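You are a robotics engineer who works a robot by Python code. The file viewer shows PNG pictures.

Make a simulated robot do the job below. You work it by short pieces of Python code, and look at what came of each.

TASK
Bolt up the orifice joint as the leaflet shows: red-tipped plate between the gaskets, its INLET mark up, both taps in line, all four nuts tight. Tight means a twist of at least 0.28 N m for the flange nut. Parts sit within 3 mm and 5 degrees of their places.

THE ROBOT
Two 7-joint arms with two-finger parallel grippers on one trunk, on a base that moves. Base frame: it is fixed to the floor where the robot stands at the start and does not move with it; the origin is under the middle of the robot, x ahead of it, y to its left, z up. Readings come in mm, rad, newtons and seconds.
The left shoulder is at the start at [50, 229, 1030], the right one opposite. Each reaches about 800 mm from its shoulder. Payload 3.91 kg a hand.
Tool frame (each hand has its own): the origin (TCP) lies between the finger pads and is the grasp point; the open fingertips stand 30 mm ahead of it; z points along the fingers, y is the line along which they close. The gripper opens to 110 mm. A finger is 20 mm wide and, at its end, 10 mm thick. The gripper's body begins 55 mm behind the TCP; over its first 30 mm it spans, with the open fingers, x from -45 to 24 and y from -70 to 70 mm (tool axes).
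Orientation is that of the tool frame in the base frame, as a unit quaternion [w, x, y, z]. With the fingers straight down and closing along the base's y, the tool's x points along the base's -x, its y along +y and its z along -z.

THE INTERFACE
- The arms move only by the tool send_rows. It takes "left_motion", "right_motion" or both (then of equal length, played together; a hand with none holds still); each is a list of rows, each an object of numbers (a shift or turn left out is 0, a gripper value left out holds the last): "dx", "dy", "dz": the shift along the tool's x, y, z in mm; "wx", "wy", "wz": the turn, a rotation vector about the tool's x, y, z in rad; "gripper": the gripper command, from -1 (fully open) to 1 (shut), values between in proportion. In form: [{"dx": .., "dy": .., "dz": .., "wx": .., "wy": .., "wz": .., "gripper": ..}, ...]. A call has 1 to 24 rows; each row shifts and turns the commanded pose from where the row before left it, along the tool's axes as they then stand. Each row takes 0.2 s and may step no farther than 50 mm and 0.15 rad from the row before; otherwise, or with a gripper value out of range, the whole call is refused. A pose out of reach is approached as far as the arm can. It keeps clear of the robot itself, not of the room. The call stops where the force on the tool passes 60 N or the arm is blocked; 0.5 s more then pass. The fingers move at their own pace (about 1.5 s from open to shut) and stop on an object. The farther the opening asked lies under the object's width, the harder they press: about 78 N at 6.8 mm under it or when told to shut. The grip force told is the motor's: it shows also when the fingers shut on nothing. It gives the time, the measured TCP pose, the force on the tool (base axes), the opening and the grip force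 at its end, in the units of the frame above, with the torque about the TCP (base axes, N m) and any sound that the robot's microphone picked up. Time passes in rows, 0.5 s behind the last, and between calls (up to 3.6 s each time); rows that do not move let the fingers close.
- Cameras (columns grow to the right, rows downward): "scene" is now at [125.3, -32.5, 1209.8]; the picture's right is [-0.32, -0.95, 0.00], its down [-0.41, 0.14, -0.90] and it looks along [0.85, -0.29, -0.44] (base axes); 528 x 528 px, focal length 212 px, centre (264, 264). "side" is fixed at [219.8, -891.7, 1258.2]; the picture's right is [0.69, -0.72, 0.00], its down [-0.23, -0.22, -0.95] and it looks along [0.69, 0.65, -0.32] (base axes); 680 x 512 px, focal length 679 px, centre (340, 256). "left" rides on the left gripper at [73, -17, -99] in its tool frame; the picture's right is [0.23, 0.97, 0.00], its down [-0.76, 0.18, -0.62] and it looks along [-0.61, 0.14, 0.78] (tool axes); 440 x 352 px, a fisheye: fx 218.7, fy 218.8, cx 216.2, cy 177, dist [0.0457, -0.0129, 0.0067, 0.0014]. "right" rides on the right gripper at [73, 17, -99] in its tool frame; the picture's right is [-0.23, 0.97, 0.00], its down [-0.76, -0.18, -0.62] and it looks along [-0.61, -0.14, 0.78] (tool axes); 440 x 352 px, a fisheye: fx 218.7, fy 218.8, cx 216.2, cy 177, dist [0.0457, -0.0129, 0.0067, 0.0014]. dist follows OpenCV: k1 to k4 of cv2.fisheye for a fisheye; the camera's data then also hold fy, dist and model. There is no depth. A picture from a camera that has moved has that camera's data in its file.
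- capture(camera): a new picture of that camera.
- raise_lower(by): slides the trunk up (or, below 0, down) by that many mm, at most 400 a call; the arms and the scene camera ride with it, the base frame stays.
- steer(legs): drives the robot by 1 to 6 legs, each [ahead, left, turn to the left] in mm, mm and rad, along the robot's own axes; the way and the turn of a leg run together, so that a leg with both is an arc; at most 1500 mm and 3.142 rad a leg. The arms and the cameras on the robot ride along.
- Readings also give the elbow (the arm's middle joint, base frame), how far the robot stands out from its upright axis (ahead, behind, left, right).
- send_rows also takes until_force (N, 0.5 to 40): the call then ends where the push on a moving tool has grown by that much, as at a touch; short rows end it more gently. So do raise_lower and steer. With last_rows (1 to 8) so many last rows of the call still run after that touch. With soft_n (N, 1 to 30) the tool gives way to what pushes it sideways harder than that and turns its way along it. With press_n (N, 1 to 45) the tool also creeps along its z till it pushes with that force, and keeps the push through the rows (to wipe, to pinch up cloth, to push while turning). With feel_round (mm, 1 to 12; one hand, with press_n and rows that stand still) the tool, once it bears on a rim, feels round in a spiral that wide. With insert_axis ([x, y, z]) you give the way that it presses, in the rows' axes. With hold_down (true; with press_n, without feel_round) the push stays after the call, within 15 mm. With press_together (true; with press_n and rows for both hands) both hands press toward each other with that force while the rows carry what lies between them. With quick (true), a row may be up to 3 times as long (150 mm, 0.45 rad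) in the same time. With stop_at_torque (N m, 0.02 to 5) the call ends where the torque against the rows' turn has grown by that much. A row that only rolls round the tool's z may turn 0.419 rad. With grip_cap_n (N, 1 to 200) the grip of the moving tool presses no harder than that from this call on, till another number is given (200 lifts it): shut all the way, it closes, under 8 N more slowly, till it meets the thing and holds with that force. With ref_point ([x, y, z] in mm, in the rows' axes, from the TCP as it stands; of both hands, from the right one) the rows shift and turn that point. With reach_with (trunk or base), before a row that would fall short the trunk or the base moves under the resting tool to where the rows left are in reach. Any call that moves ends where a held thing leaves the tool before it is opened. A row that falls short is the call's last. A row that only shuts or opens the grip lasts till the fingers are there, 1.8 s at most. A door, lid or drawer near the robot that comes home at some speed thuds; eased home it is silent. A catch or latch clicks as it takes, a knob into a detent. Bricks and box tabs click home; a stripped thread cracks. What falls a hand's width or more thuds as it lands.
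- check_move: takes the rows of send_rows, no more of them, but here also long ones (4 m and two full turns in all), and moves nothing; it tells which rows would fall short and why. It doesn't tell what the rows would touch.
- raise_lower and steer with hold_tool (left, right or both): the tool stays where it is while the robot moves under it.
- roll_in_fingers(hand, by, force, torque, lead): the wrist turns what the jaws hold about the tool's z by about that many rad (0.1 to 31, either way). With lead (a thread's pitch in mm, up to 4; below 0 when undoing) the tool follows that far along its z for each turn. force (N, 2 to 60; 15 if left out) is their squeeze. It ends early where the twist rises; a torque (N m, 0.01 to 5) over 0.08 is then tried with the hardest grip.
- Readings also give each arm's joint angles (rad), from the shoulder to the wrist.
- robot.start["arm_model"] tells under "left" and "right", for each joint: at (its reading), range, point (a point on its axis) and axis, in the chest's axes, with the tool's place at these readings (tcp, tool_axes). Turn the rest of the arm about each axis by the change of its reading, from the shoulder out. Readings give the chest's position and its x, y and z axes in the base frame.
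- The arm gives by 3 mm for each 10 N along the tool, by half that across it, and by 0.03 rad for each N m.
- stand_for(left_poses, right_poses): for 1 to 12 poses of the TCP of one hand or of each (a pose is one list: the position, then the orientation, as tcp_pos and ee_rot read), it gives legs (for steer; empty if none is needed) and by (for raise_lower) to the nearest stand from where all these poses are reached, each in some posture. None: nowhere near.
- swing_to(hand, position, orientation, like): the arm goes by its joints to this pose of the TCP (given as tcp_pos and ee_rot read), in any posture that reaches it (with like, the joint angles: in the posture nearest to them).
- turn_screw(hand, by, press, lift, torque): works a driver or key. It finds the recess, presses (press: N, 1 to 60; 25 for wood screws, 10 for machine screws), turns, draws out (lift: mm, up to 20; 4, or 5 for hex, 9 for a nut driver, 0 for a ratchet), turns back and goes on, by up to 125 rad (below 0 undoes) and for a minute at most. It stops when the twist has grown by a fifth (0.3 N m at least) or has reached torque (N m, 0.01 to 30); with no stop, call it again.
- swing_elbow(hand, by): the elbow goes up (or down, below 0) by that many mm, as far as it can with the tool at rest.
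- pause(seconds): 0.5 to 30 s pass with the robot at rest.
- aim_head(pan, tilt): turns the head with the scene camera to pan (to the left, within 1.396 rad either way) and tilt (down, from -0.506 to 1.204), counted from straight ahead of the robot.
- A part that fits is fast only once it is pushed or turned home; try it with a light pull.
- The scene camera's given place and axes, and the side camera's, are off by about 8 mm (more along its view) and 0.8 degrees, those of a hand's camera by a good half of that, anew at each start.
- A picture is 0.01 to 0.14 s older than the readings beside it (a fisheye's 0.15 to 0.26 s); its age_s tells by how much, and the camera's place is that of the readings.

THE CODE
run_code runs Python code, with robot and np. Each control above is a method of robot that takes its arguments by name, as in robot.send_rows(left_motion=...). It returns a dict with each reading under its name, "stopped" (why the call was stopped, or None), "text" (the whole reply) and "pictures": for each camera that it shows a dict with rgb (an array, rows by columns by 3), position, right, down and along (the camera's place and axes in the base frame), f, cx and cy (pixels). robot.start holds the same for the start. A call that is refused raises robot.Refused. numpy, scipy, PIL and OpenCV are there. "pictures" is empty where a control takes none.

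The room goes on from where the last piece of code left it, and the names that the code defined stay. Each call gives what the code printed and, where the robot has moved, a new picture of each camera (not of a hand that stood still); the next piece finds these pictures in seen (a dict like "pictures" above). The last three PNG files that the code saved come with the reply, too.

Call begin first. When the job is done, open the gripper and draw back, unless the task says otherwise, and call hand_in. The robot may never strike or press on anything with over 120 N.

Request:
begin()

```text
The code runs in /workdir/runs/start0.
clock: 0.0
left_tcp_pos: [282.5, 56.0, 1170.8]
left_ee_rot: [0.0, -0.001, 1.0, 0.0]
left_wrist_force: [0.4, -0.2, 0.9]
left_wrist_torque: [-0.04, 0.0, -0.02]
left_width: 109.9
left_finger_force: 0.1
left_joint angles: [2.244, 0.365, -1.21, 1.667, -0.806, 2.011, -1.538]
left_elbow: [278.7, 321.3, 1218.4]
right_tcp_pos: [328.1, -255.4, 1144.9]
right_ee_rot: [0.0, 0.0, 1.0, 0.0]
right_wrist_force: [0.3, 0.6, 0.2]
right_wrist_torque: [-0.02, 0.01, 0.04]
right_width: 110.1
right_finger_force: 0.0
right_joint angles: [-0.154, 2.37, 0.768, 1.785, -0.661, 1.78, -2.435]
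right_elbow: [98.3, -436.7, 1252.8]
trunk travel left (down, up): [-250.0, 253.0]
robot x, y, heading: [2.8, 0.5, 0.004]
stands out: [376.0, 295.0, 388.0, 510.0]
chest position: [0.1, -0.0, 1030.5]
chest axes: [[1.0, 0.0, 0.0], [0.0, 1.0, 0.0], [0.0, 0.0, 1.0]]
head pan, tilt: [-0.326, 0.452]
at 0 s; pictures: scene, right, left, side
```

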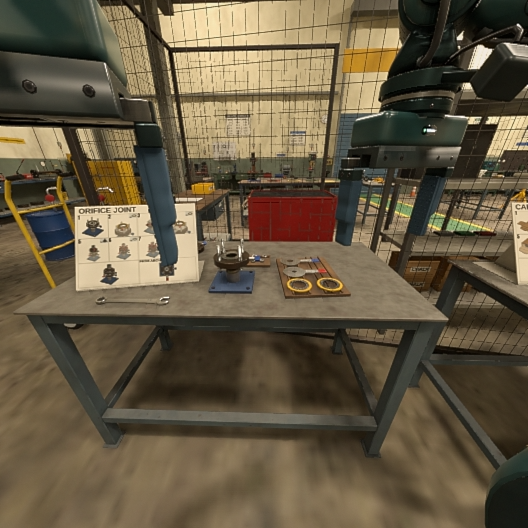

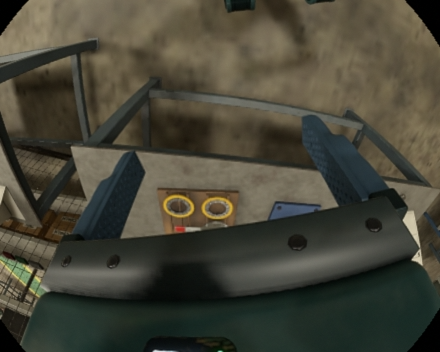

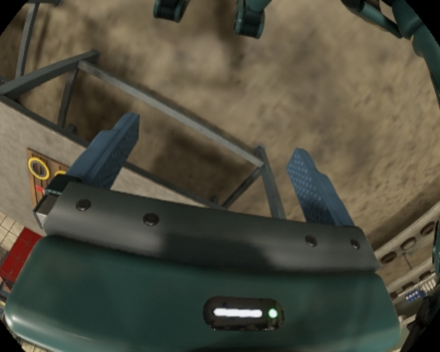

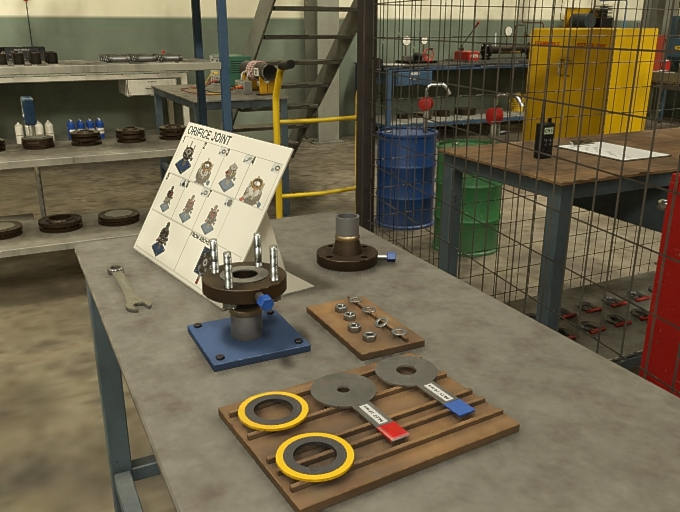

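```python
import numpy as np, cv2, json
from PIL import Image
s=robot.start
for k,v in s.items():
    if k not in('pictures','text'): print(k, v)
for k,p in s['pictures'].items():
    print(k,{a:b for a,b in p.items() if a!='rgb'}, p['rgb'].shape)
def crop(p,box,sc,name):
    rgb=p['rgb'] if isinstance(p,dict) else p
    im=Image.fromarray(np.asarray(rgb).astype(np.uint8)).crop(box)
    im=im.resize((int(im.width*sc),int(im.height*sc)),Image.BICUBIC); im.save(name)
crop(s['pictures']['side'],(90,100,430,380),3.5,'a.png')
crop(s['pictures']['side'],(200,270,540,512),3.5,'b.png')
crop(s['pictures']['scene'],(50,180,400,340),3.5,'c.png')
```

```text
stopped None
clock 0.0
left_tcp_pos [282.5, 56.0, 1170.8]
left_ee_rot [0.0, -0.001, 1.0, 0.0]
left_wrist_force [0.4, -0.2, 0.9]
left_wrist_torque [-0.04, 0.0, -0.02]
left_width 109.9
left_finger_force 0.1
left_joint angles [2.244, 0.365, -1.21, 1.667, -0.806, 2.011, -1.538]
left_elbow [278.7, 321.3, 1218.4]
right_tcp_pos [328.1, -255.4, 1144.9]
right_ee_rot [0.0, 0.0, 1.0, 0.0]
right_wrist_force [0.3, 0.6, 0.2]
right_wrist_torque [-0.02, 0.01, 0.04]
right_width 110.1
right_finger_force 0.0
right_joint angles [-0.154, 2.37, 0.768, 1.785, -0.661, 1.78, -2.435]
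right_elbow [98.3, -436.7, 1252.8]
trunk travel left (down, up) [-250.0, 253.0]
robot x, y, heading [2.8, 0.5, 0.004]
stands out [376.0, 295.0, 388.0, 510.0]
chest position [0.1, -0.0, 1030.5]
chest axes [[1.0, 0.0, 0.0], [0.0, 1.0, 0.0], [0.0, 0.0, 1.0]]
head pan, tilt [-0.326, 0.452]
arm_model {'left': {'at': [2.24467, 0.36495, -1.21004, 1.66714, -0.80634, 2.00992, -1.53781], 'range': [[-1.15192, 2.96706], [-0.40143, 2.56563], [-2.56563, 2.56563], [0.03491, 2.51327], [-2.86234, 2.86234], [-2.00713, 2.00713], [-3.00197, 3.00197]], 'point': [[50.0, 164.6, 0.0], [50.0, 229.0, 0.0], [117.9, 262.2, 54.2], [277.1, 322.2, 190.4], [288.8, 240.8, 243.8], [282.8, 56.3, 330.7], [282.8, 56.3, 275.7]], 'axis': [[0.0, -1.0, 0.0], [-0.624, 0.0, 0.7814], [-0.7299, -0.3569, -0.5829], [0.6823, -0.3298, -0.6524], [0.0298, 0.9043, -0.4259], [0.9995, -0.0326, 0.0009], [-0.0009, 0.0008, 1.0]], 'slides': [False, False, False, False, False, False, False], 'tcp': [282.9, 56.1, 140.7], 'tool_axes': [[-1.0, -0.0004, -0.0009], [-0.0004, 1.0, -0.0008], [0.0009, -0.0008, -1.0]]}, 'right': {'at': [-0.15429, 2.37068, 0.76847, 1.786, -0.66218, 1.77954, -2.43386], 'range': [[-1.15192, 2.96706], [-0.40143, 2.56563], [-2.56563, 2.56563], [0.03491, 2.51327], [-2.86234, 2.86234], [-2.00713, 2.00713], [-3.00197, 3.00197]], 'point': [[50.0, -164.6, 0.0], [50.0, -229.0, 0.0], [60.2, -293.8, 65.9], [99.9, -435.1, 227.1], [176.7, -385.5, 262.5], [328.3, -255.8, 305.0], [328.4, -255.7, 250.0]], 'axis': [[0.0, -1.0, 0.0], [-0.9881, 0.0, 0.1536], [0.1102, -0.6968, 0.7087], [-0.6098, 0.5157, 0.6019], [0.7432, 0.6358, 0.2083], [-0.6501, 0.7598, 0.0006], [0.0004, 0.0011, -1.0]], 'slides': [False, False, False, False, False, False, False], 'tcp': [328.4, -255.6, 115.0], 'tool_axes': [[-1.0, -0.0001, -0.0004], [-0.0001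, 1.0, 0.0011], [0.0004, 0.0011, -1.0]]}}
scene {'position': array([ 125.3,  -32.5, 1209.8]), 'right': array([-0.3204, -0.9473,  0.    ]), 'down': array([-0.4144,  0.1402, -0.8992]), 'along': array([ 0.8518, -0.2881, -0.4375]), 'f': 211.5, 'cx': 264.0, 'cy': 264.0, 'age_s': 0.078} (528, 528, 3)
right {'position': array([ 254.1, -238.5, 1243.4]), 'right': array([0.2269, 0.974 , 0.0016]), 'down': array([ 0.762 , -0.1785,  0.6225]), 'along': array([ 0.6065, -0.14  , -0.7826]), 'f': 218.7, 'cx': 216.2, 'cy': 177.0, 'fy': 218.8, 'dist': array([ 0.0457, -0.0129,  0.0067,  0.0014]), 'model': 'fisheye', 'age_s': 0.21} (352, 440, 3)
left {'position': array([ 210. ,   40.1, 1269.1]), 'right': array([-2.276e-01,  9.738e-01, -9.000e-04]), 'down': array([0.7619, 0.1787, 0.6226]), 'along': array([ 0.6064,  0.141 , -0.7826]), 'f': 218.7, 'cx': 216.2, 'cy': 177.0, 'fy': 218.8, 'dist': array([ 0.0457, -0.0129,  0.0067,  0.0014]), 'model': 'fisheye', 'age_s': 0.197} (352, 440, 3)
side {'position': array([ 219.8, -891.7, 1258.2]), 'right': array([ 0.6891, -0.7246,  0.    ]), 'down': array([-0.2315, -0.2201, -0.9476]), 'along': array([ 0.6867,  0.653 , -0.3194]), 'f': 679.1, 'cx': 340.0, 'cy': 256.0, 'age_s': 0.095} (512, 680, 3)
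at 0 s; pictures: a.png, b.png, c.png
```

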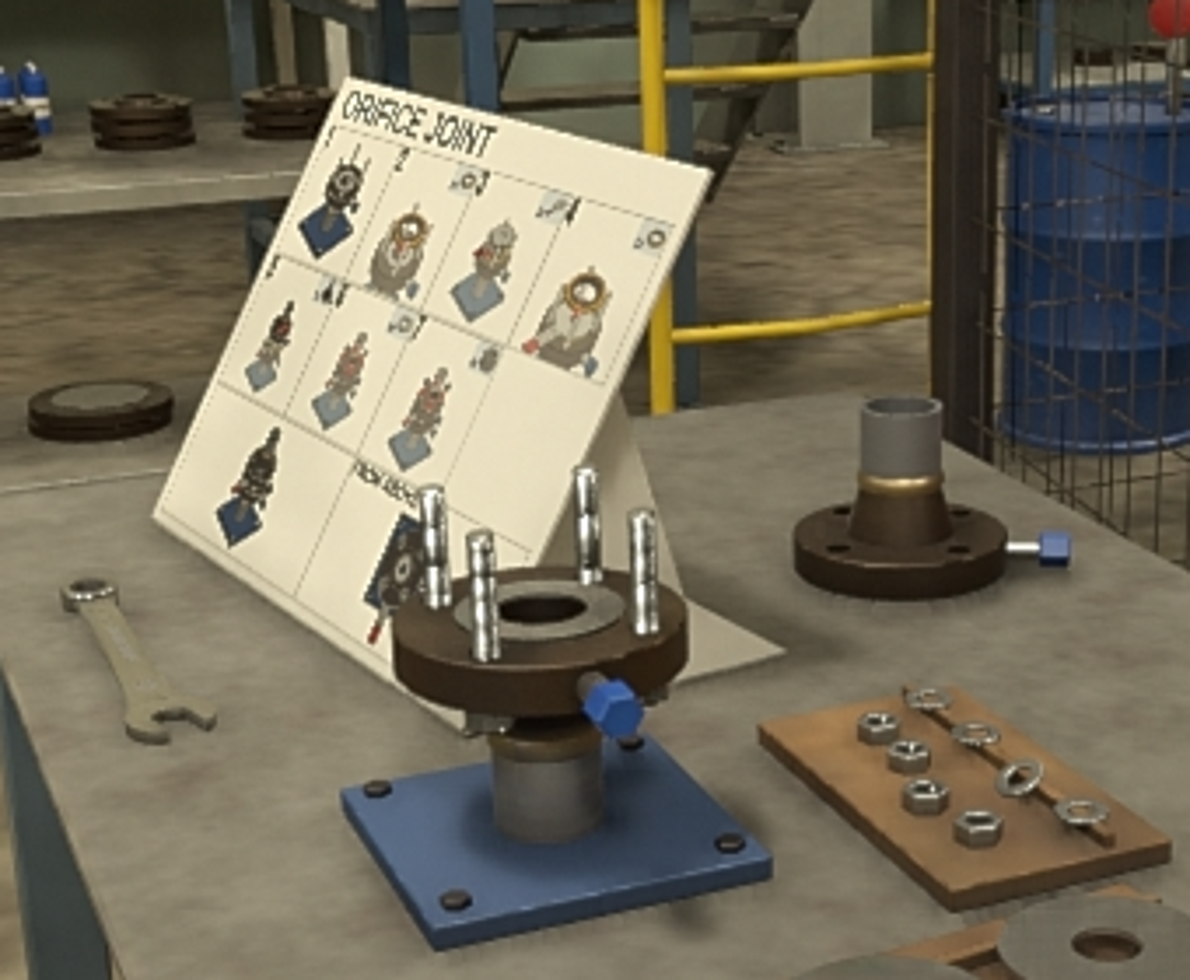

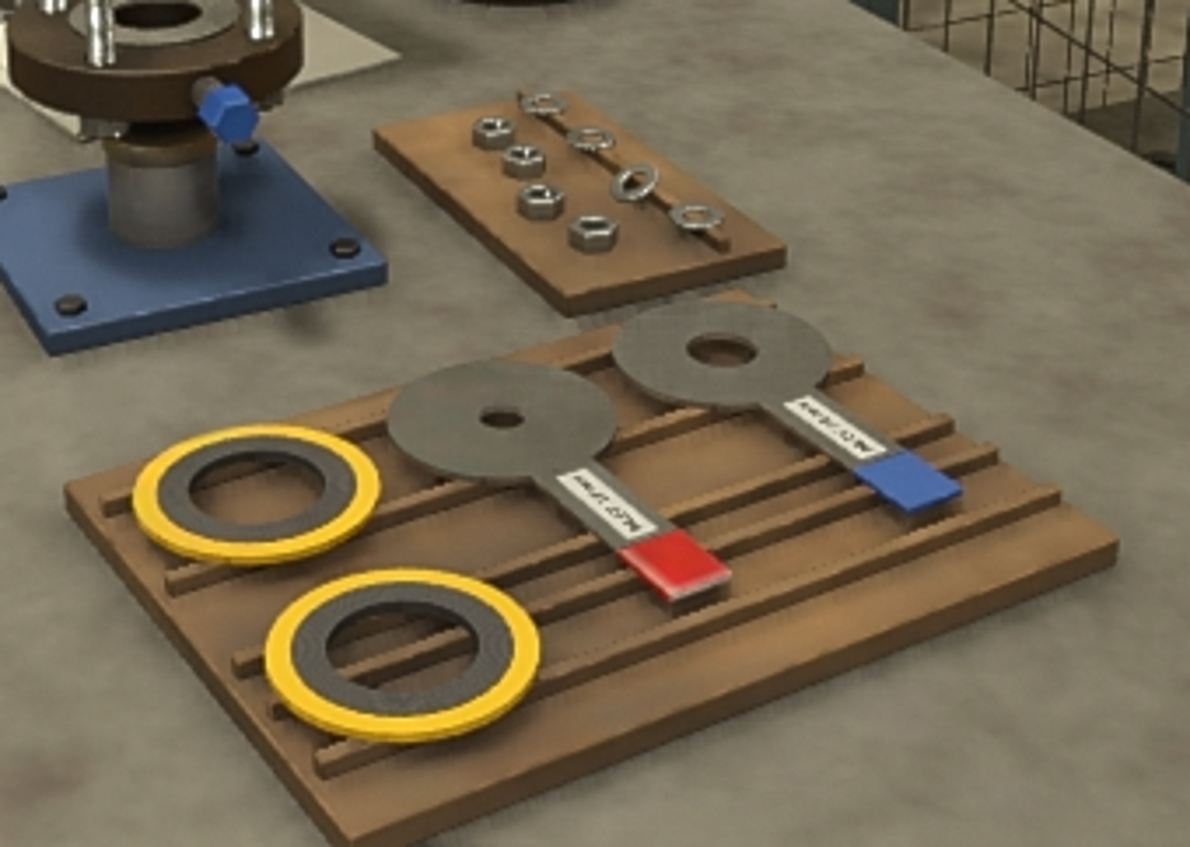

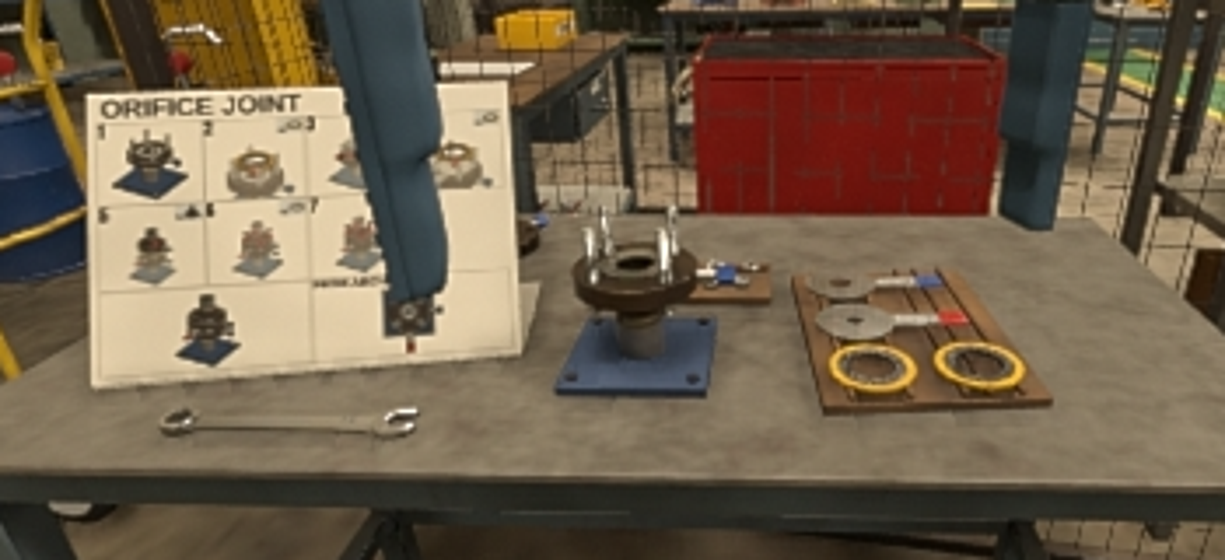

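```python
from scipy.spatial.transform import Rotation as Rot
np.set_printoptions(precision=3,suppress=True,linewidth=160)
def camR(p): return np.array([p['right'],p['down'],p['along']],float).T
def ray(p,u,v):
    x=(u-p['cx'])/p['f']; y=(v-p['cy'])/p.get('fy',p['f'])
    if p.get('model')=='fisheye':
        td=np.hypot(x,y); k=p['dist']; t=td
        for i in range(20):
            g=t*(1+k[0]*t**2+k[1]*t**4+k[2]*t**6+k[3]*t**8)-td
            t-=g/(1+3*k[0]*t**2+5*k[1]*t**4+7*k[2]*t**6+9*k[3]*t**8)
        d=np.array([x/max(td,1e-9)*np.sin(t),y/max(td,1e-9)*np.sin(t),np.cos(t)])
    else: d=np.array([x,y,1.])
    d=camR(p)@d
    return np.array(p['position'],float),d/np.linalg.norm(d)
def proj(p,X):
    X=np.asarray(X,float); c=(X-np.array(p['position']))@camR(p)
    if p.get('model')=='fisheye':
        r=np.hypot(c[...,0],c[...,1]); t=np.arctan2(r,c[...,2]); k=p['dist']
        td=t*(1+k[0]*t**2+k[1]*t**4+k[2]*t**6+k[3]*t**8); s=td/np.maximum(r,1e-9)
        return np.stack([p['cx']+p['f']*c[...,0]*s,p['cy']+p['fy']*c[...,1]*s],-1)
    return np.stack([p['cx']+p['f']*c[...,0]/c[...,2],p['cy']+p['f']*c[...,1]/c[...,2]],-1)
def onz(p,u,v,z):
    o,d=ray(p,u,v); return o+d*(z-o[2])/d[2]
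def tri(*obs):
    A=np.zeros((3,3));b=np.zeros(3);rs=[]
    for p,u,v in obs:
        o,d=ray(p,u,v);M=np.eye(3)-np.outer(d,d);A+=M;b+=M@o;rs.append((o,M))
    X=np.linalg.solve(A,b)
    return X,[round(float(np.linalg.norm(M@(X-o))),1) for o,M in rs]
S0=s['pictures']; sc=S0['scene']; sd=S0['side']
def A(u,v): return (sd,90+u/3.5,100+v/3.5)
def B(u,v): return (sd,200+u/3.5,270+v/3.5)
def C(u,v): return (sc,50+u/3.5,180+v/3.5)
print('bore',tri(A(541,608),C(634,263)))
print('blue near right',tri(A(435,935),C(707,390)))
print('blue near left',tri(A(341,792),C(556,388)))
print('gasket1',tri(B(257,490),C(872,367)))
print('gasket2',tri(B(402,652),C(979,365)))
print('red plate',tri(B(502,418),C(855,321)))
print('red tip',tri(B(677,565),C(953,317)))
print('blue plate',tri(B(721,350),C(843,285)))
print('wrench ring',tri(A(90,590),C(177,418)))
print('leaflet bl',tri(A(152,517),C(92,387)))
print('leaflet tl',tri(A(348,78),C(85,94)))
print('leaflet tr',tri(A(712,170),C(508,82)))
print('table near-left corner',tri((sd,76,249),(sc,14,312)))
for n,uv in dict(nl=(14,312),nr=(448,320),fr=(362,242)).items(): print(n,onz(sc,*uv,865))
```

```text
bore (array([ 804.904, -141.127,  913.721]), [0.3, 0.3])
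blue near right (array([ 708.879, -187.119,  813.33 ]), [0.2, 0.2])
blue near left (array([759.196, -49.183, 814.213]), [0.5, 0.5])
gasket1 (array([ 677.543, -347.072,  826.442]), [0.1, 0.1])
gasket2 (array([ 646.752, -448.806,  826.708]), [0.2, 0.2])
red plate (array([ 770.442, -373.983,  826.247]), [0.1, 0.1])
red tip (array([ 740.775, -479.537,  827.449]), [0.6, 0.6])
blue plate (array([ 861.156, -401.69 ,  826.989]), [1.6, 1.6])
wrench ring (array([821.483, 283.405, 812.362]), [0.1, 0.1])
leaflet bl (array([918.444, 384.562, 808.527]), [1.3, 1.3])
leaflet tl (array([1067.443,  361.893, 1063.608]), [0.3, 0.3])
leaflet tr (array([ 992.737,  -48.52 , 1064.481]), [0.1, 0.1])
table near-left corner (array([857.594, 524.535, 792.98 ]), [3.0, 3.0])
nl [736.074 431.547 865.   ]
nr [ 361.774 -581.204  865.   ]
fr [ 873.555 -775.919  865.   ]
at 0 s; pictures: none, as the robot has not moved
```

```python
for n,uv in dict(nl=(14,312),nr=(448,320),fr=(362,242)).items(): print(n,onz(sc,*uv,800))
for n,uv in dict(legl=(113,445),legr=(373,455)).items(): print(n,onz(sc,*uv,0))
print('side front edge',onz(sd,76,249,800),onz(sd,176,511,800))
print('upper flange',onz(sd,347,262,800), onz(sd,347,257,810))
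print('nuts',[onz(*B(u,v),818) for u,v in [(493,128),(523,157),(540,197),(593,229)]])
print('washers',[onz(*B(u,v),818) for u,v in [(543,103),(591,139),(634,183),(696,216)]])
print('second table',onz(sc,450,263,800))
r=robot.aim_head(pan=-0.326,tilt=1.2)
print(r['text'])
```

```text
nl [851.214 519.027 800.   ]
nr [ 406.353 -684.643  800.   ]
fr [1014.613 -916.065  800.   ]
legl [852.876 476.872   0.   ]
legr [ 427.805 -661.531    0.   ]
side front edge [843.098 494.827 800.   ] [ 513.873 -385.917  800.   ]
upper flange [1186.823    7.983  800.   ] [1188.672    9.752  810.   ]
nuts [array([ 976.48 , -174.117,  818.   ]), array([ 961.13, -207.75,  818.  ]), array([ 933.901, -243.247,  818.   ]), array([ 925.259, -282.039,  818.   ])]
washers [array([1015.94 , -170.272,  818.   ]), array([ 998.584, -216.584,  818.   ]), array([ 974.161, -263.7  ,  818.   ]), array([ 966.098, -305.878,  818.   ])]
second table [  666.332 -1093.632   800.   ]
clock: 1.1
left_tcp_pos: [282.5, 56.0, 1170.8]
left_ee_rot: [0.001, -0.001, 1.0, 0.0]
left_wrist_force: [0.0, -0.2, 0.7]
left_wrist_torque: [0.0, 0.01, 0.03]
left_width: 109.9
left_finger_force: 0.2
left_joint angles: [2.244, 0.365, -1.21, 1.667, -0.806, 2.011, -1.538]
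left_elbow: [278.7, 321.3, 1218.4]
right_tcp_pos: [328.1, -255.4, 1144.9]
right_ee_rot: [0.0, 0.0, 1.0, 0.0]
right_wrist_force: [0.1, 0.0, 0.7]
right_wrist_torque: [-0.03, -0.02, 0.01]
right_width: 110.1
right_finger_force: 0.1
right_joint angles: [-0.154, 2.37, 0.768, 1.785, -0.661, 1.78, -2.435]
right_elbow: [98.3, -436.7, 1252.8]
trunk travel left (down, up): [-250.0, 253.0]
robot x, y, heading: [2.8, 0.5, 0.004]
stands out: [376.0, 295.0, 388.0, 510.0]
chest position: [0.1, -0.0, 1030.5]
chest axes: [[1.0, 0.0, 0.0], [0.0, 1.0, 0.0], [0.0, 0.0, 1.0]]
head pan, tilt: [-0.326, 0.541]
cut short: leg 1
at 1 s; pictures: scene, side
```

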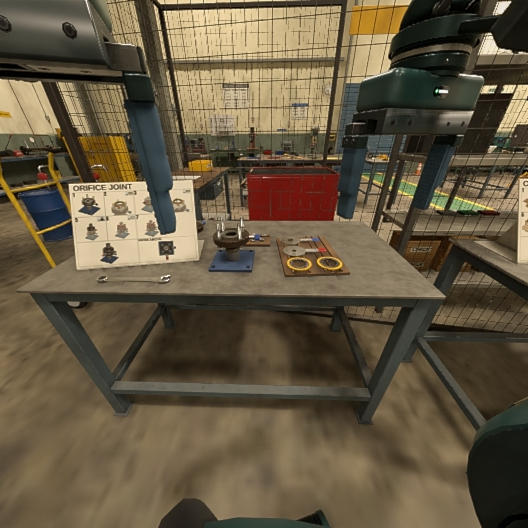

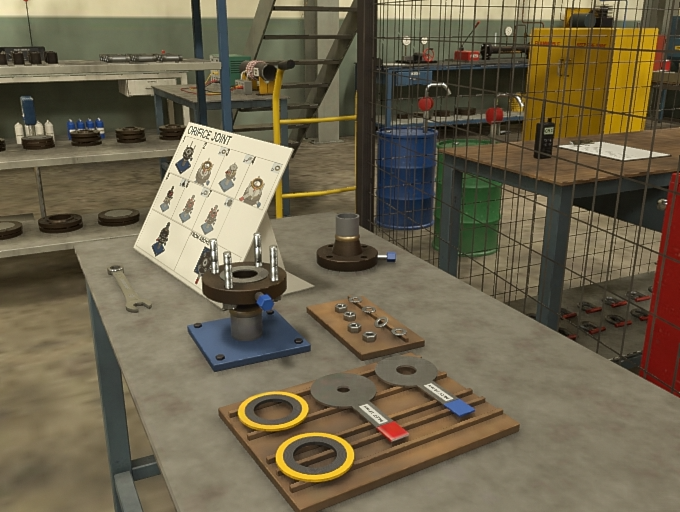

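```python
L=S0['left'];R=S0['right']
print(onz(L,170,18,0),onz(L,250,36,0),onz(L,170,18,100),onz(L,250,36,100))
print(onz(R,240,10,0),onz(R,320,2,0))
print('crossbar', tri((L,80,65),(R,150,92)), tri((L,262,158),(R,362,122)))
crop(L,(100,0,440,120),3.5,'a.png')
crop(R,(100,0,440,200),3.5,'b.png')
c=robot.capture(camera='scene'); print(c.keys()); print(c['text'])
```

```text
[ 206.313 -212.146    0.   ] [211.31  225.383   0.   ] [ 206.604 -192.27   100.   ] [211.207 210.783 100.   ]
[189.033 -97.052   0.   ] [190.836 342.456   0.   ]
crossbar (array([ 474.568, -621.102,  197.988]), [6.2, 6.2]) (array([801.129, 434.844, 279.264]), [9.6, 9.6])
dict_keys(['stopped', 'text', 'taken', 'pictures'])
taken
at 1 s; pictures: a.png, b.png
```

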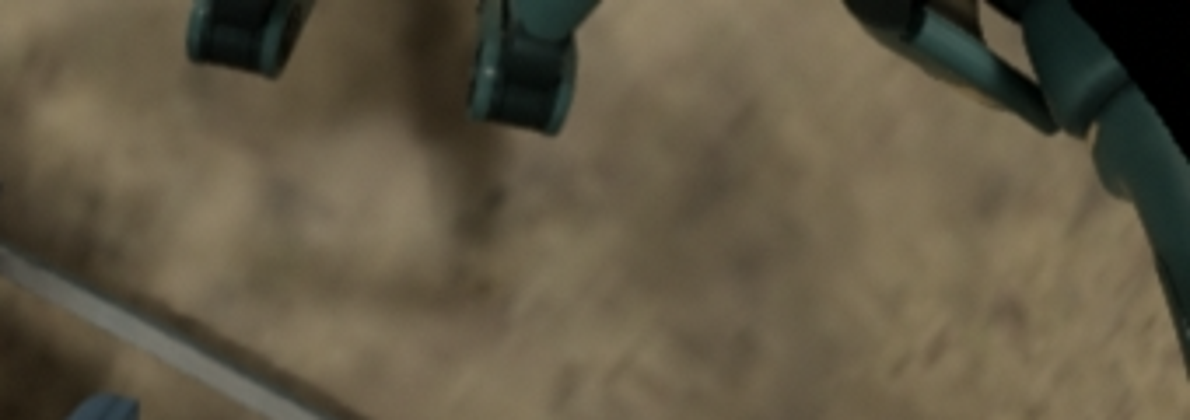

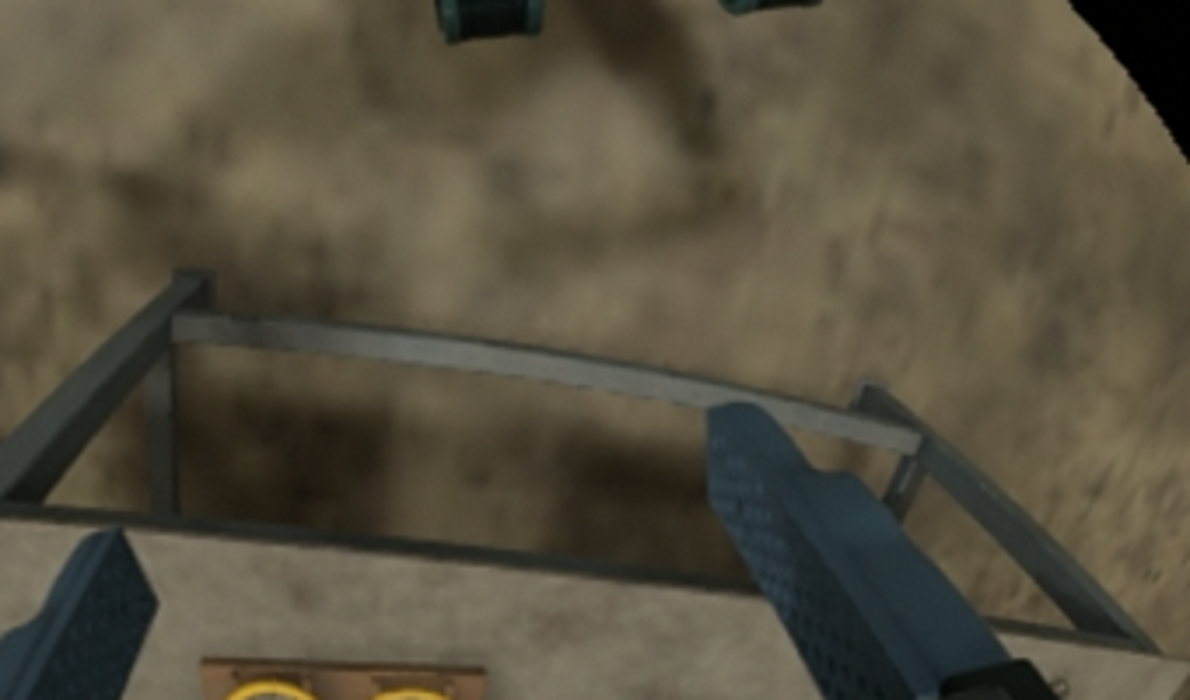

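```python
ST=dict(s)
def upd(r):
    for k,v in r.items():
        if k not in('pictures','text'): ST[k]=v
    return r
def q2R(q): return Rot.from_quat([q[1],q[2],q[3],q[0]]).as_matrix()
def R2q(R):
    q=Rot.from_matrix(R).as_quat(); return [float(q[3]),float(q[0]),float(q[1]),float(q[2])]
def pose(h): return np.array(ST[h+'_tcp_pos'],float),q2R(ST[h+'_ee_rot'])
TH=-0.354
RT=Rot.from_euler('z',TH).as_matrix()   # table->base
def T2B(x): return np.asarray(x,float)@RT.T
def B2T(x): return np.asarray(x,float)@RT
DOWN=np.array([[-1,0,0],[0,1,0],[0,0,-1.]])
def Rz(a): return Rot.from_euler('z',a).as_matrix()
def Ry(a): return Rot.from_euler('y',a).as_matrix()
def Rx(a): return Rot.from_euler('x',a).as_matrix()
def ori(yaw=0,pitch=0,roll=0):
    # degrees, table frame; pitch>0: fingers lean ahead (away from camera side)
    return RT@Rz(np.radians(yaw))@Ry(-np.radians(pitch))@Rx(np.radians(roll))@DOWN
def mkrows(p0,R0,p1,R1,step=30,astep=0.12,n=None):
    w=Rot.from_matrix(R0.T@R1).as_rotvec(); d=np.asarray(p1,float)-p0
    if n is None: n=max(1,int(np.ceil(np.linalg.norm(d)/step)),int(np.ceil(np.linalg.norm(w)/astep)))
    rows=[];Rc=R0.copy();dR=Rot.from_rotvec(w/n).as_matrix()
    for i in range(n):
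        t=Rc.T@d/n
        rows.append(dict(dx=float(t[0]),dy=float(t[1]),dz=float(t[2]),wx=float(w[0]/n),wy=float(w[1]/n),wz=float(w[2]/n)))
        Rc=Rc@dR
    return rows
def show(h):
    p,R=pose(h)
    Rt=RT.T@R
    print(h,'T',B2T(p).round(1),'z',Rt[:,2].round(3),'y',Rt[:,1].round(3),'F',B2T(ST[h+'_wrist_force']).round(1),'M',B2T(ST[h+'_wrist_torque']).round(2),'w',ST[h+'_width'],'g',ST[h+'_finger_force'],'q',ST[h+'_joint angles'],'elb',B2T(ST[h+'_elbow']).round(0),'stop',ST.get('stopped'))
KNOWN=None
def extra(r):
    out=[]
    for l in r['text'].split('\n'):
        k=l.split(':')[0]
        if k in s and k!='stopped': continue
        out.append(l)
    if out: print('  >>',' | '.join(out))
def send(h,rows,**kw):
    r=upd(robot.send_rows(**{h+'_motion':rows},**kw)); extra(r); return r
def move(h,p1=None,R1=None,step=30,astep=0.12,grip=None,**kw):
    p0,R0=pose(h)
    p1=p0 if p1 is None else np.asarray(p1,float); R1=R0 if R1 is None else R1
    rows=mkrows(p0,R0,p1,R1,step,astep)
    if grip is not None: rows[0]['gripper']=grip
    for i in range(0,len(rows),24):
        r=send(h,rows[i:i+24],**kw)
        if r['stopped']: print('STOPPED',r['stopped']); break
    return r
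def chk(h,p1,R1):
    p0,R0=pose(h)
    r=robot.check_move(**{h+'_motion':mkrows(p0,R0,p1,R1,n=12)}); print(r['text']); return r
def base():
    c=np.array(ST['chest position']);a=np.array(ST['chest axes'])
    print('chest T',B2T(c).round(1),'heading rel',round(float(np.degrees(np.arctan2(a[0][1],a[0][0])-TH)),2),'axes',a.tolist(),'out',ST['stands out'],'trunk',ST['trunk travel left (down, up)'],'xyh',ST['robot x, y, heading'])
chk('left',[330,230,1150],DOWN)
r=move('left',[330,230,1150],DOWN); show('left'); base()
r=upd(robot.steer(legs=[[0,0,-0.354]])); extra(r); base()
r=upd(robot.aim_head(pan=0,tilt=1.1)); extra(r); print(ST['head pan, tilt'])
```

```text
every row is in reach
  >> left joints allow a turn about the tool's z of: [0.873, -5.411]
left T [ 230.7  330.1 1148.8] z [ 0.001 -0.002 -1.   ] y [-0.349  0.937 -0.002] F [0.4 0.7 0.5] M [ 0.04  0.01 -0.02] w 109.9 g 0.1 q [2.471, 0.866, -1.658, 1.768, -0.838, 2.014, -2.093] elb [  18.  490. 1197.] stop None
chest T [   0.1   -0.1 1030.1] heading rel 20.28 axes [[1.0, 0.0, 0.0], [0.0, 1.0, 0.0001], [0.0, -0.0001, 1.0]] out [378.0, 295.0, 516.0, 510.0] trunk [-250.0, 253.0] xyh [2.8, 0.5, 0.004]
chest T [   0.1    0.3 1030.1] heading rel 0.08 axes [[0.9384, -0.3454, 0.0], [0.3454, 0.9384, -0.0003], [0.0001, 0.0003, 1.0]] out [377.0, 295.0, 517.0, 510.0] trunk [-250.0, 253.0] xyh [-0.4, -0.8, -0.351]
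[0.0, 1.098]
at 6 s; pictures: scene, right, left, side
```

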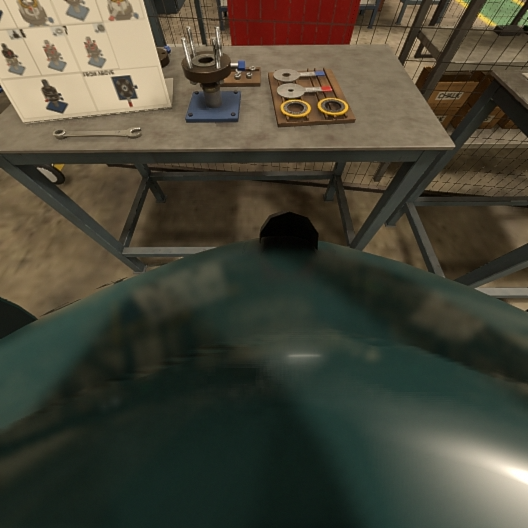

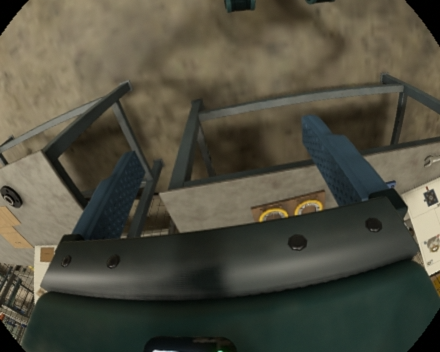

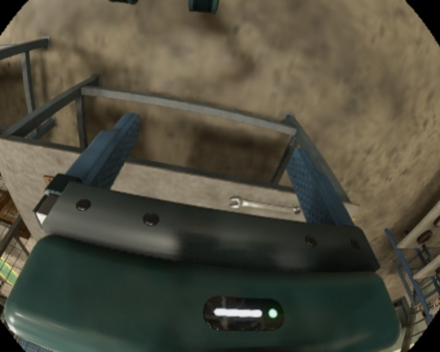

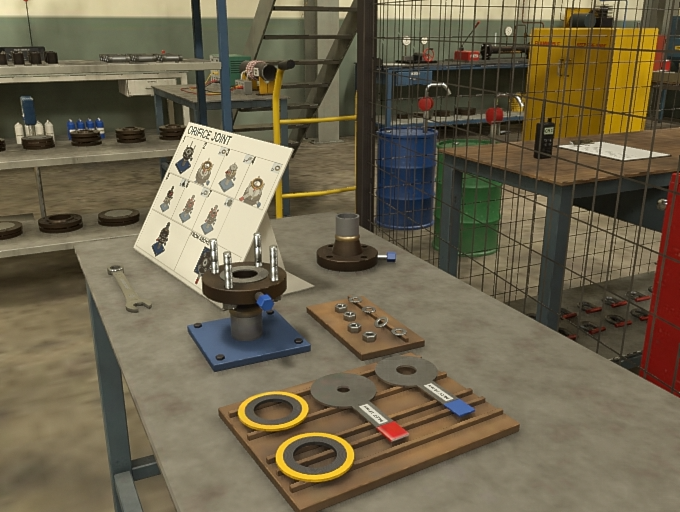

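```python
r=upd(robot.aim_head(pan=0.2,tilt=0.6)); extra(r)
r=upd(robot.steer(legs=[[180,280,0]])); extra(r); base(); show('left'); show('right')
AM=s['arm_model']
def fk(h,q,chest=None,allpts=False):
    m=AM[h]; R=np.eye(3); t=np.zeros(3); pts=[]
    for i in range(7):
        p=np.array(m['point'][i]); a=np.array(m['axis'][i]); a=a/np.linalg.norm(a)
        pts.append(R@p+t)
        Ri=Rot.from_rotvec(a*(q[i]-m['at'][i])).as_matrix()
        t=t+R@(p-Ri@p); R=R@Ri
    P=R@np.array(m['tcp'])+t; Rt=R@np.array(m['tool_axes']).T
    if chest is None: chest=(np.array(ST['chest position']),np.array(ST['chest axes']).T)
    c,Cx=chest
    if allpts: return Cx@P+c,Cx@Rt,np.array(pts)@Cx.T+c
    return Cx@P+c,Cx@Rt
for h in('left','right'):
    P,Rr=fk(h,ST[h+'_joint angles']); p,R0=pose(h); print(P-p,Rot.from_matrix(R0.T@Rr).as_rotvec())
chk('left',T2B([690,470,1060]),ori(-10,50))
```

```text
chest T [ 181.3  282.6 1029.6] heading rel 0.06 axes [[0.9383, -0.3457, -0.0001], [0.3457, 0.9383, -0.0001], [0.0001, 0.0001, 1.0]] out [377.0, 295.0, 516.0, 510.0] trunk [-250.0, 253.0] xyh [269.7, 201.6, -0.353]
left T [ 510.8  511.6 1149.7] z [ 0.    -0.002 -1.   ] y [-0.     1.    -0.002] F [-0.2 -0.4  0.8] M [ 0.   -0.03  0.03] w 109.9 g 0.0 q [2.471, 0.866, -1.656, 1.768, -0.838, 2.016, -2.093] elb [ 368.  733. 1197.] stop None
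right T [ 509.6   27.  1144.7] z [ 0.002  0.    -1.   ] y [-0.002  1.     0.   ] F [ 0.7 -0.6 -0.8] M [0.01 0.01 0.02] w 110.1 g 0.0 q [-0.154, 2.372, 0.768, 1.785, -0.661, 1.78, -2.435] elb [ 282. -154. 1256.] stop None
[ 1.029  0.755 -0.346] [-0.001 -0.001 -0.   ]
[0.404 0.319 0.146] [-0.     0.002  0.001]
every row is in reach
at 10 s; pictures: scene, right, left, side
```

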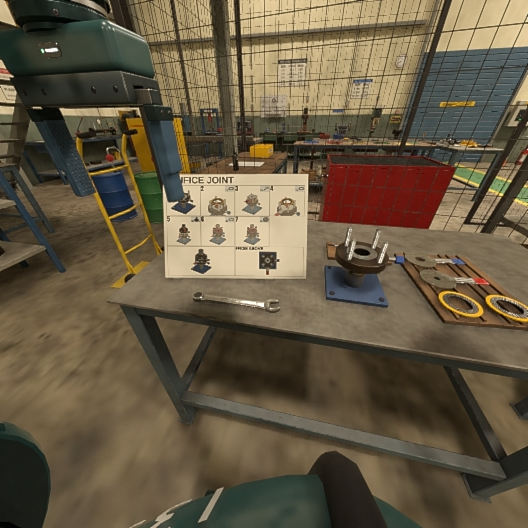

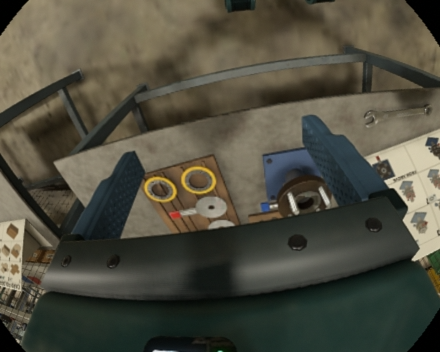

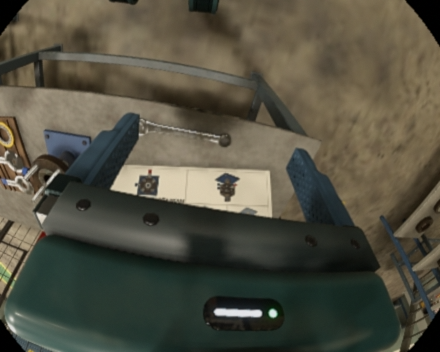

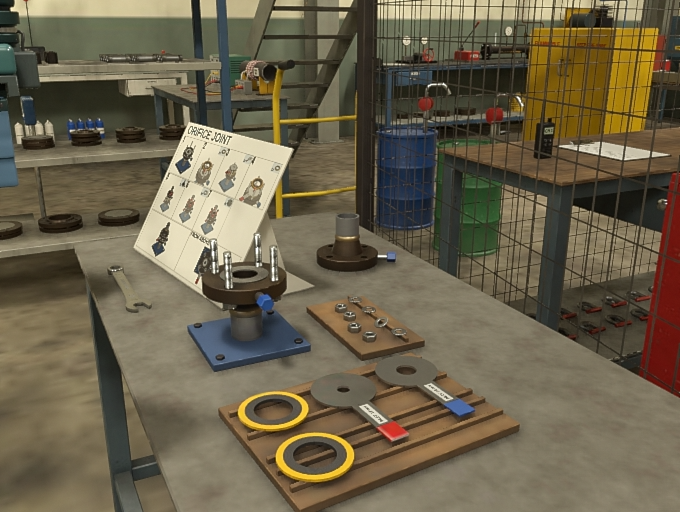

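```python
bl=np.array([728,679,808.]);tl=np.array([876,710,1064.]);tr=np.array([948,299,1064.]);br=bl+tr-tl
ex=(br-bl);ey=(tl-bl);nL=np.cross(ex,ey);nL/=np.linalg.norm(nL);print(nL)
def LP(a,b,d=0): return bl+a*ex+b*ey+d*nL
def cap(c): return robot.capture(camera=c)['pictures'][c]
def rect_leaf(p,name,sc=3,box=(0,0,1,1)):
    W=int(417*sc*(box[2]-box[0]));H=int(297*sc*(box[3]-box[1]))
    a,b=np.meshgrid(np.linspace(box[0],box[2],W),np.linspace(box[3],box[1],H))
    X=T2B(bl+a[...,None]*ex+b[...,None]*ey)
    uv=proj(p,X).astype(np.float32)
    im=cv2.remap(np.asarray(p['rgb']).astype(np.uint8),uv[...,0],uv[...,1],cv2.INTER_CUBIC)
    Image.fromarray(im).save(name)
tgt=LP(0.5,0.6,110)
chk('left',T2B(tgt),ori(10,45))
move('left',T2B(tgt),ori(10,45)); show('left')
p=cap('left'); rect_leaf(p,'a.png')
```

```text
[-0.848 -0.149  0.508]
every row is in reach
  >> left joints allow a turn about the tool's z of: [1.222, -5.411]
left T [ 760.6  475.9 1017.5] z [ 0.696  0.125 -0.707] y [-0.174  0.985  0.003] F [-0.7 -0.4  0. ] M [-0.01 -0.01  0.01] w 109.9 g 0.1 q [2.147, 0.682, -1.934, 1.758, -1.89, 1.243, -1.834] elb [ 446.  689. 1161.] stop None
at 13 s; pictures: scene, left, side, a.png
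```

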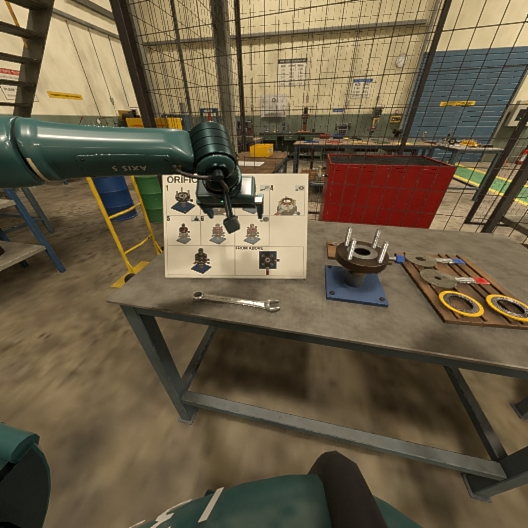

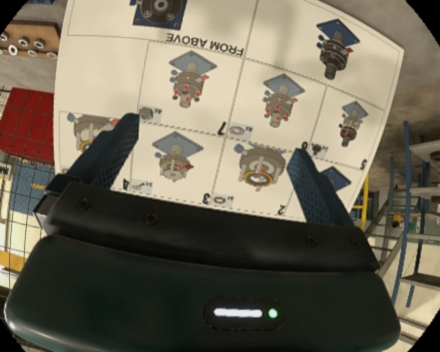

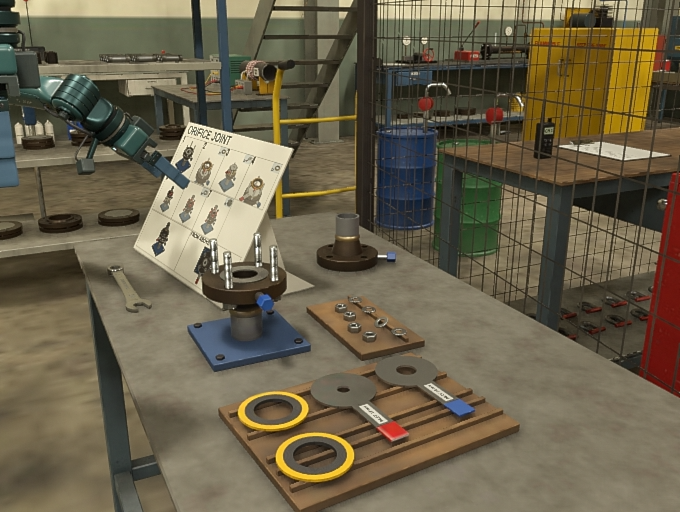

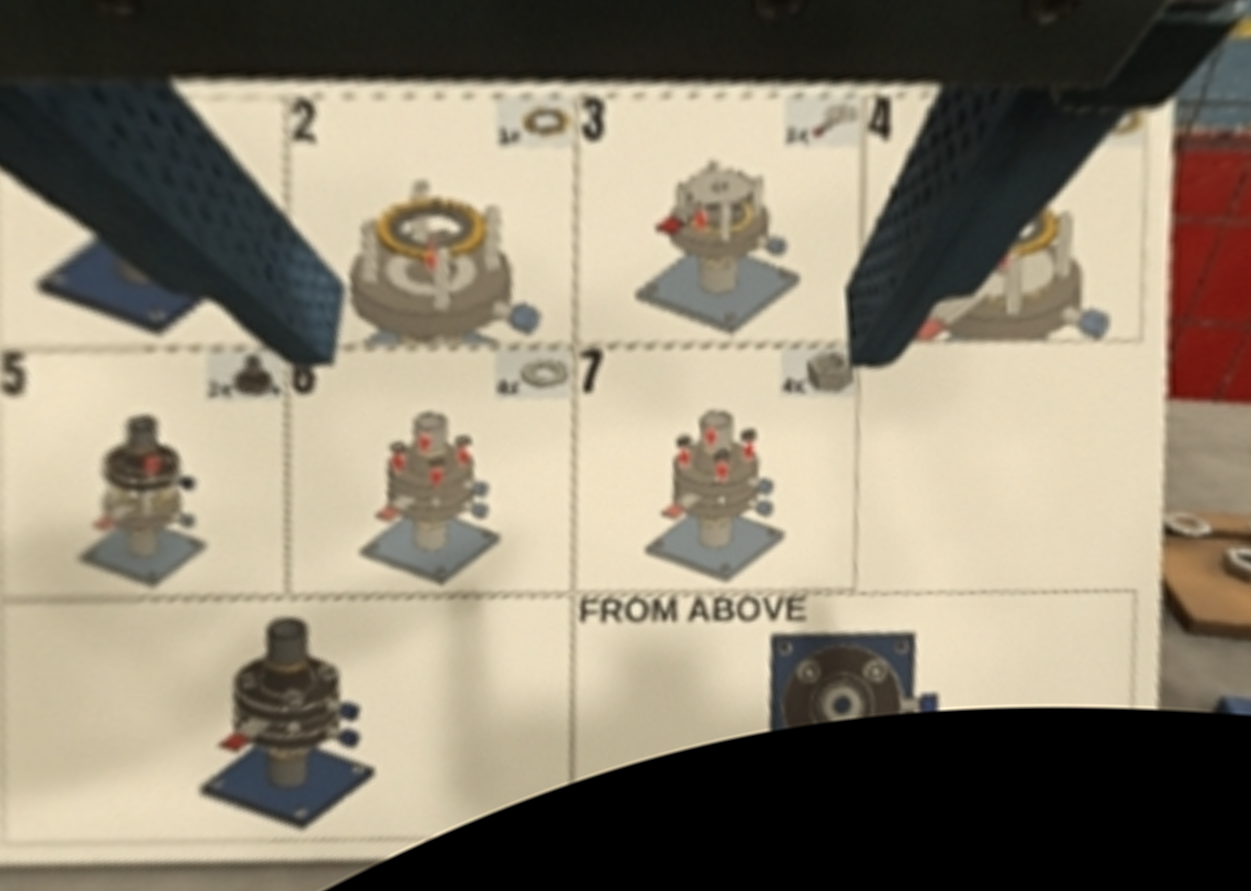

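```python
move('left',T2B(LP(0.70,0.24,70)),ori(10,50)); show('left')
p=cap('left'); rect_leaf(p,'a.png',5,(0.42,0,1,0.62))
move('left',T2B(LP(0.68,0.76,70)),ori(10,50)); show('left')
p=cap('left'); rect_leaf(p,'b.png',5,(0.42,0.4,1,1))
move('left',T2B(LP(0.2,0.76,70)),ori(10,50)); show('left')
p=cap('left'); rect_leaf(p,'c.png',5,(-0.05,0.4,0.55,1))
```

```text
>> left joints allow a turn about the tool's z of: [1.92, -5.061]
left T [755.4 388.2 904.3] z [ 0.757  0.135 -0.639] y [-0.178  0.984 -0.002] F [-0.  -0.2 -0.9] M [-0.02 -0.02 -0.01] w 109.9 g 0.0 q [1.934, 0.436, -2.023, 1.81, -2.238, 1.244, -1.381] elb [ 504.  625. 1127.] stop None
  >> left joints allow a turn about the tool's z of: [1.047, -5.411]
left T [ 830.   411.1 1037.6] z [ 0.753  0.128 -0.646] y [-0.168  0.986 -0.   ] F [ 0.1 -0.2  1. ] M [-0.01  0.02 -0.02] w 109.9 g 0.0 q [2.058, 0.407, -1.89, 1.412, -1.934, 1.189, -1.868] elb [ 491.  617. 1161.] stop None
  >> left joints allow a turn about the tool's z of: [0.873, -5.236]
left T [ 794.6  611.2 1038.1] z [ 0.755  0.131 -0.642] y [-0.173  0.985 -0.002] F [-0.1 -0.4 -0.6] M [-0.03  0.01 -0.02] w 109.9 g 0.0 q [2.14, 0.941, -1.943, 1.634, -1.927, 1.079, -2.169] elb [ 400.  750. 1133.] stop None
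at 18 s; pictures: scene, left, side, a.png, b.png, c.png
```

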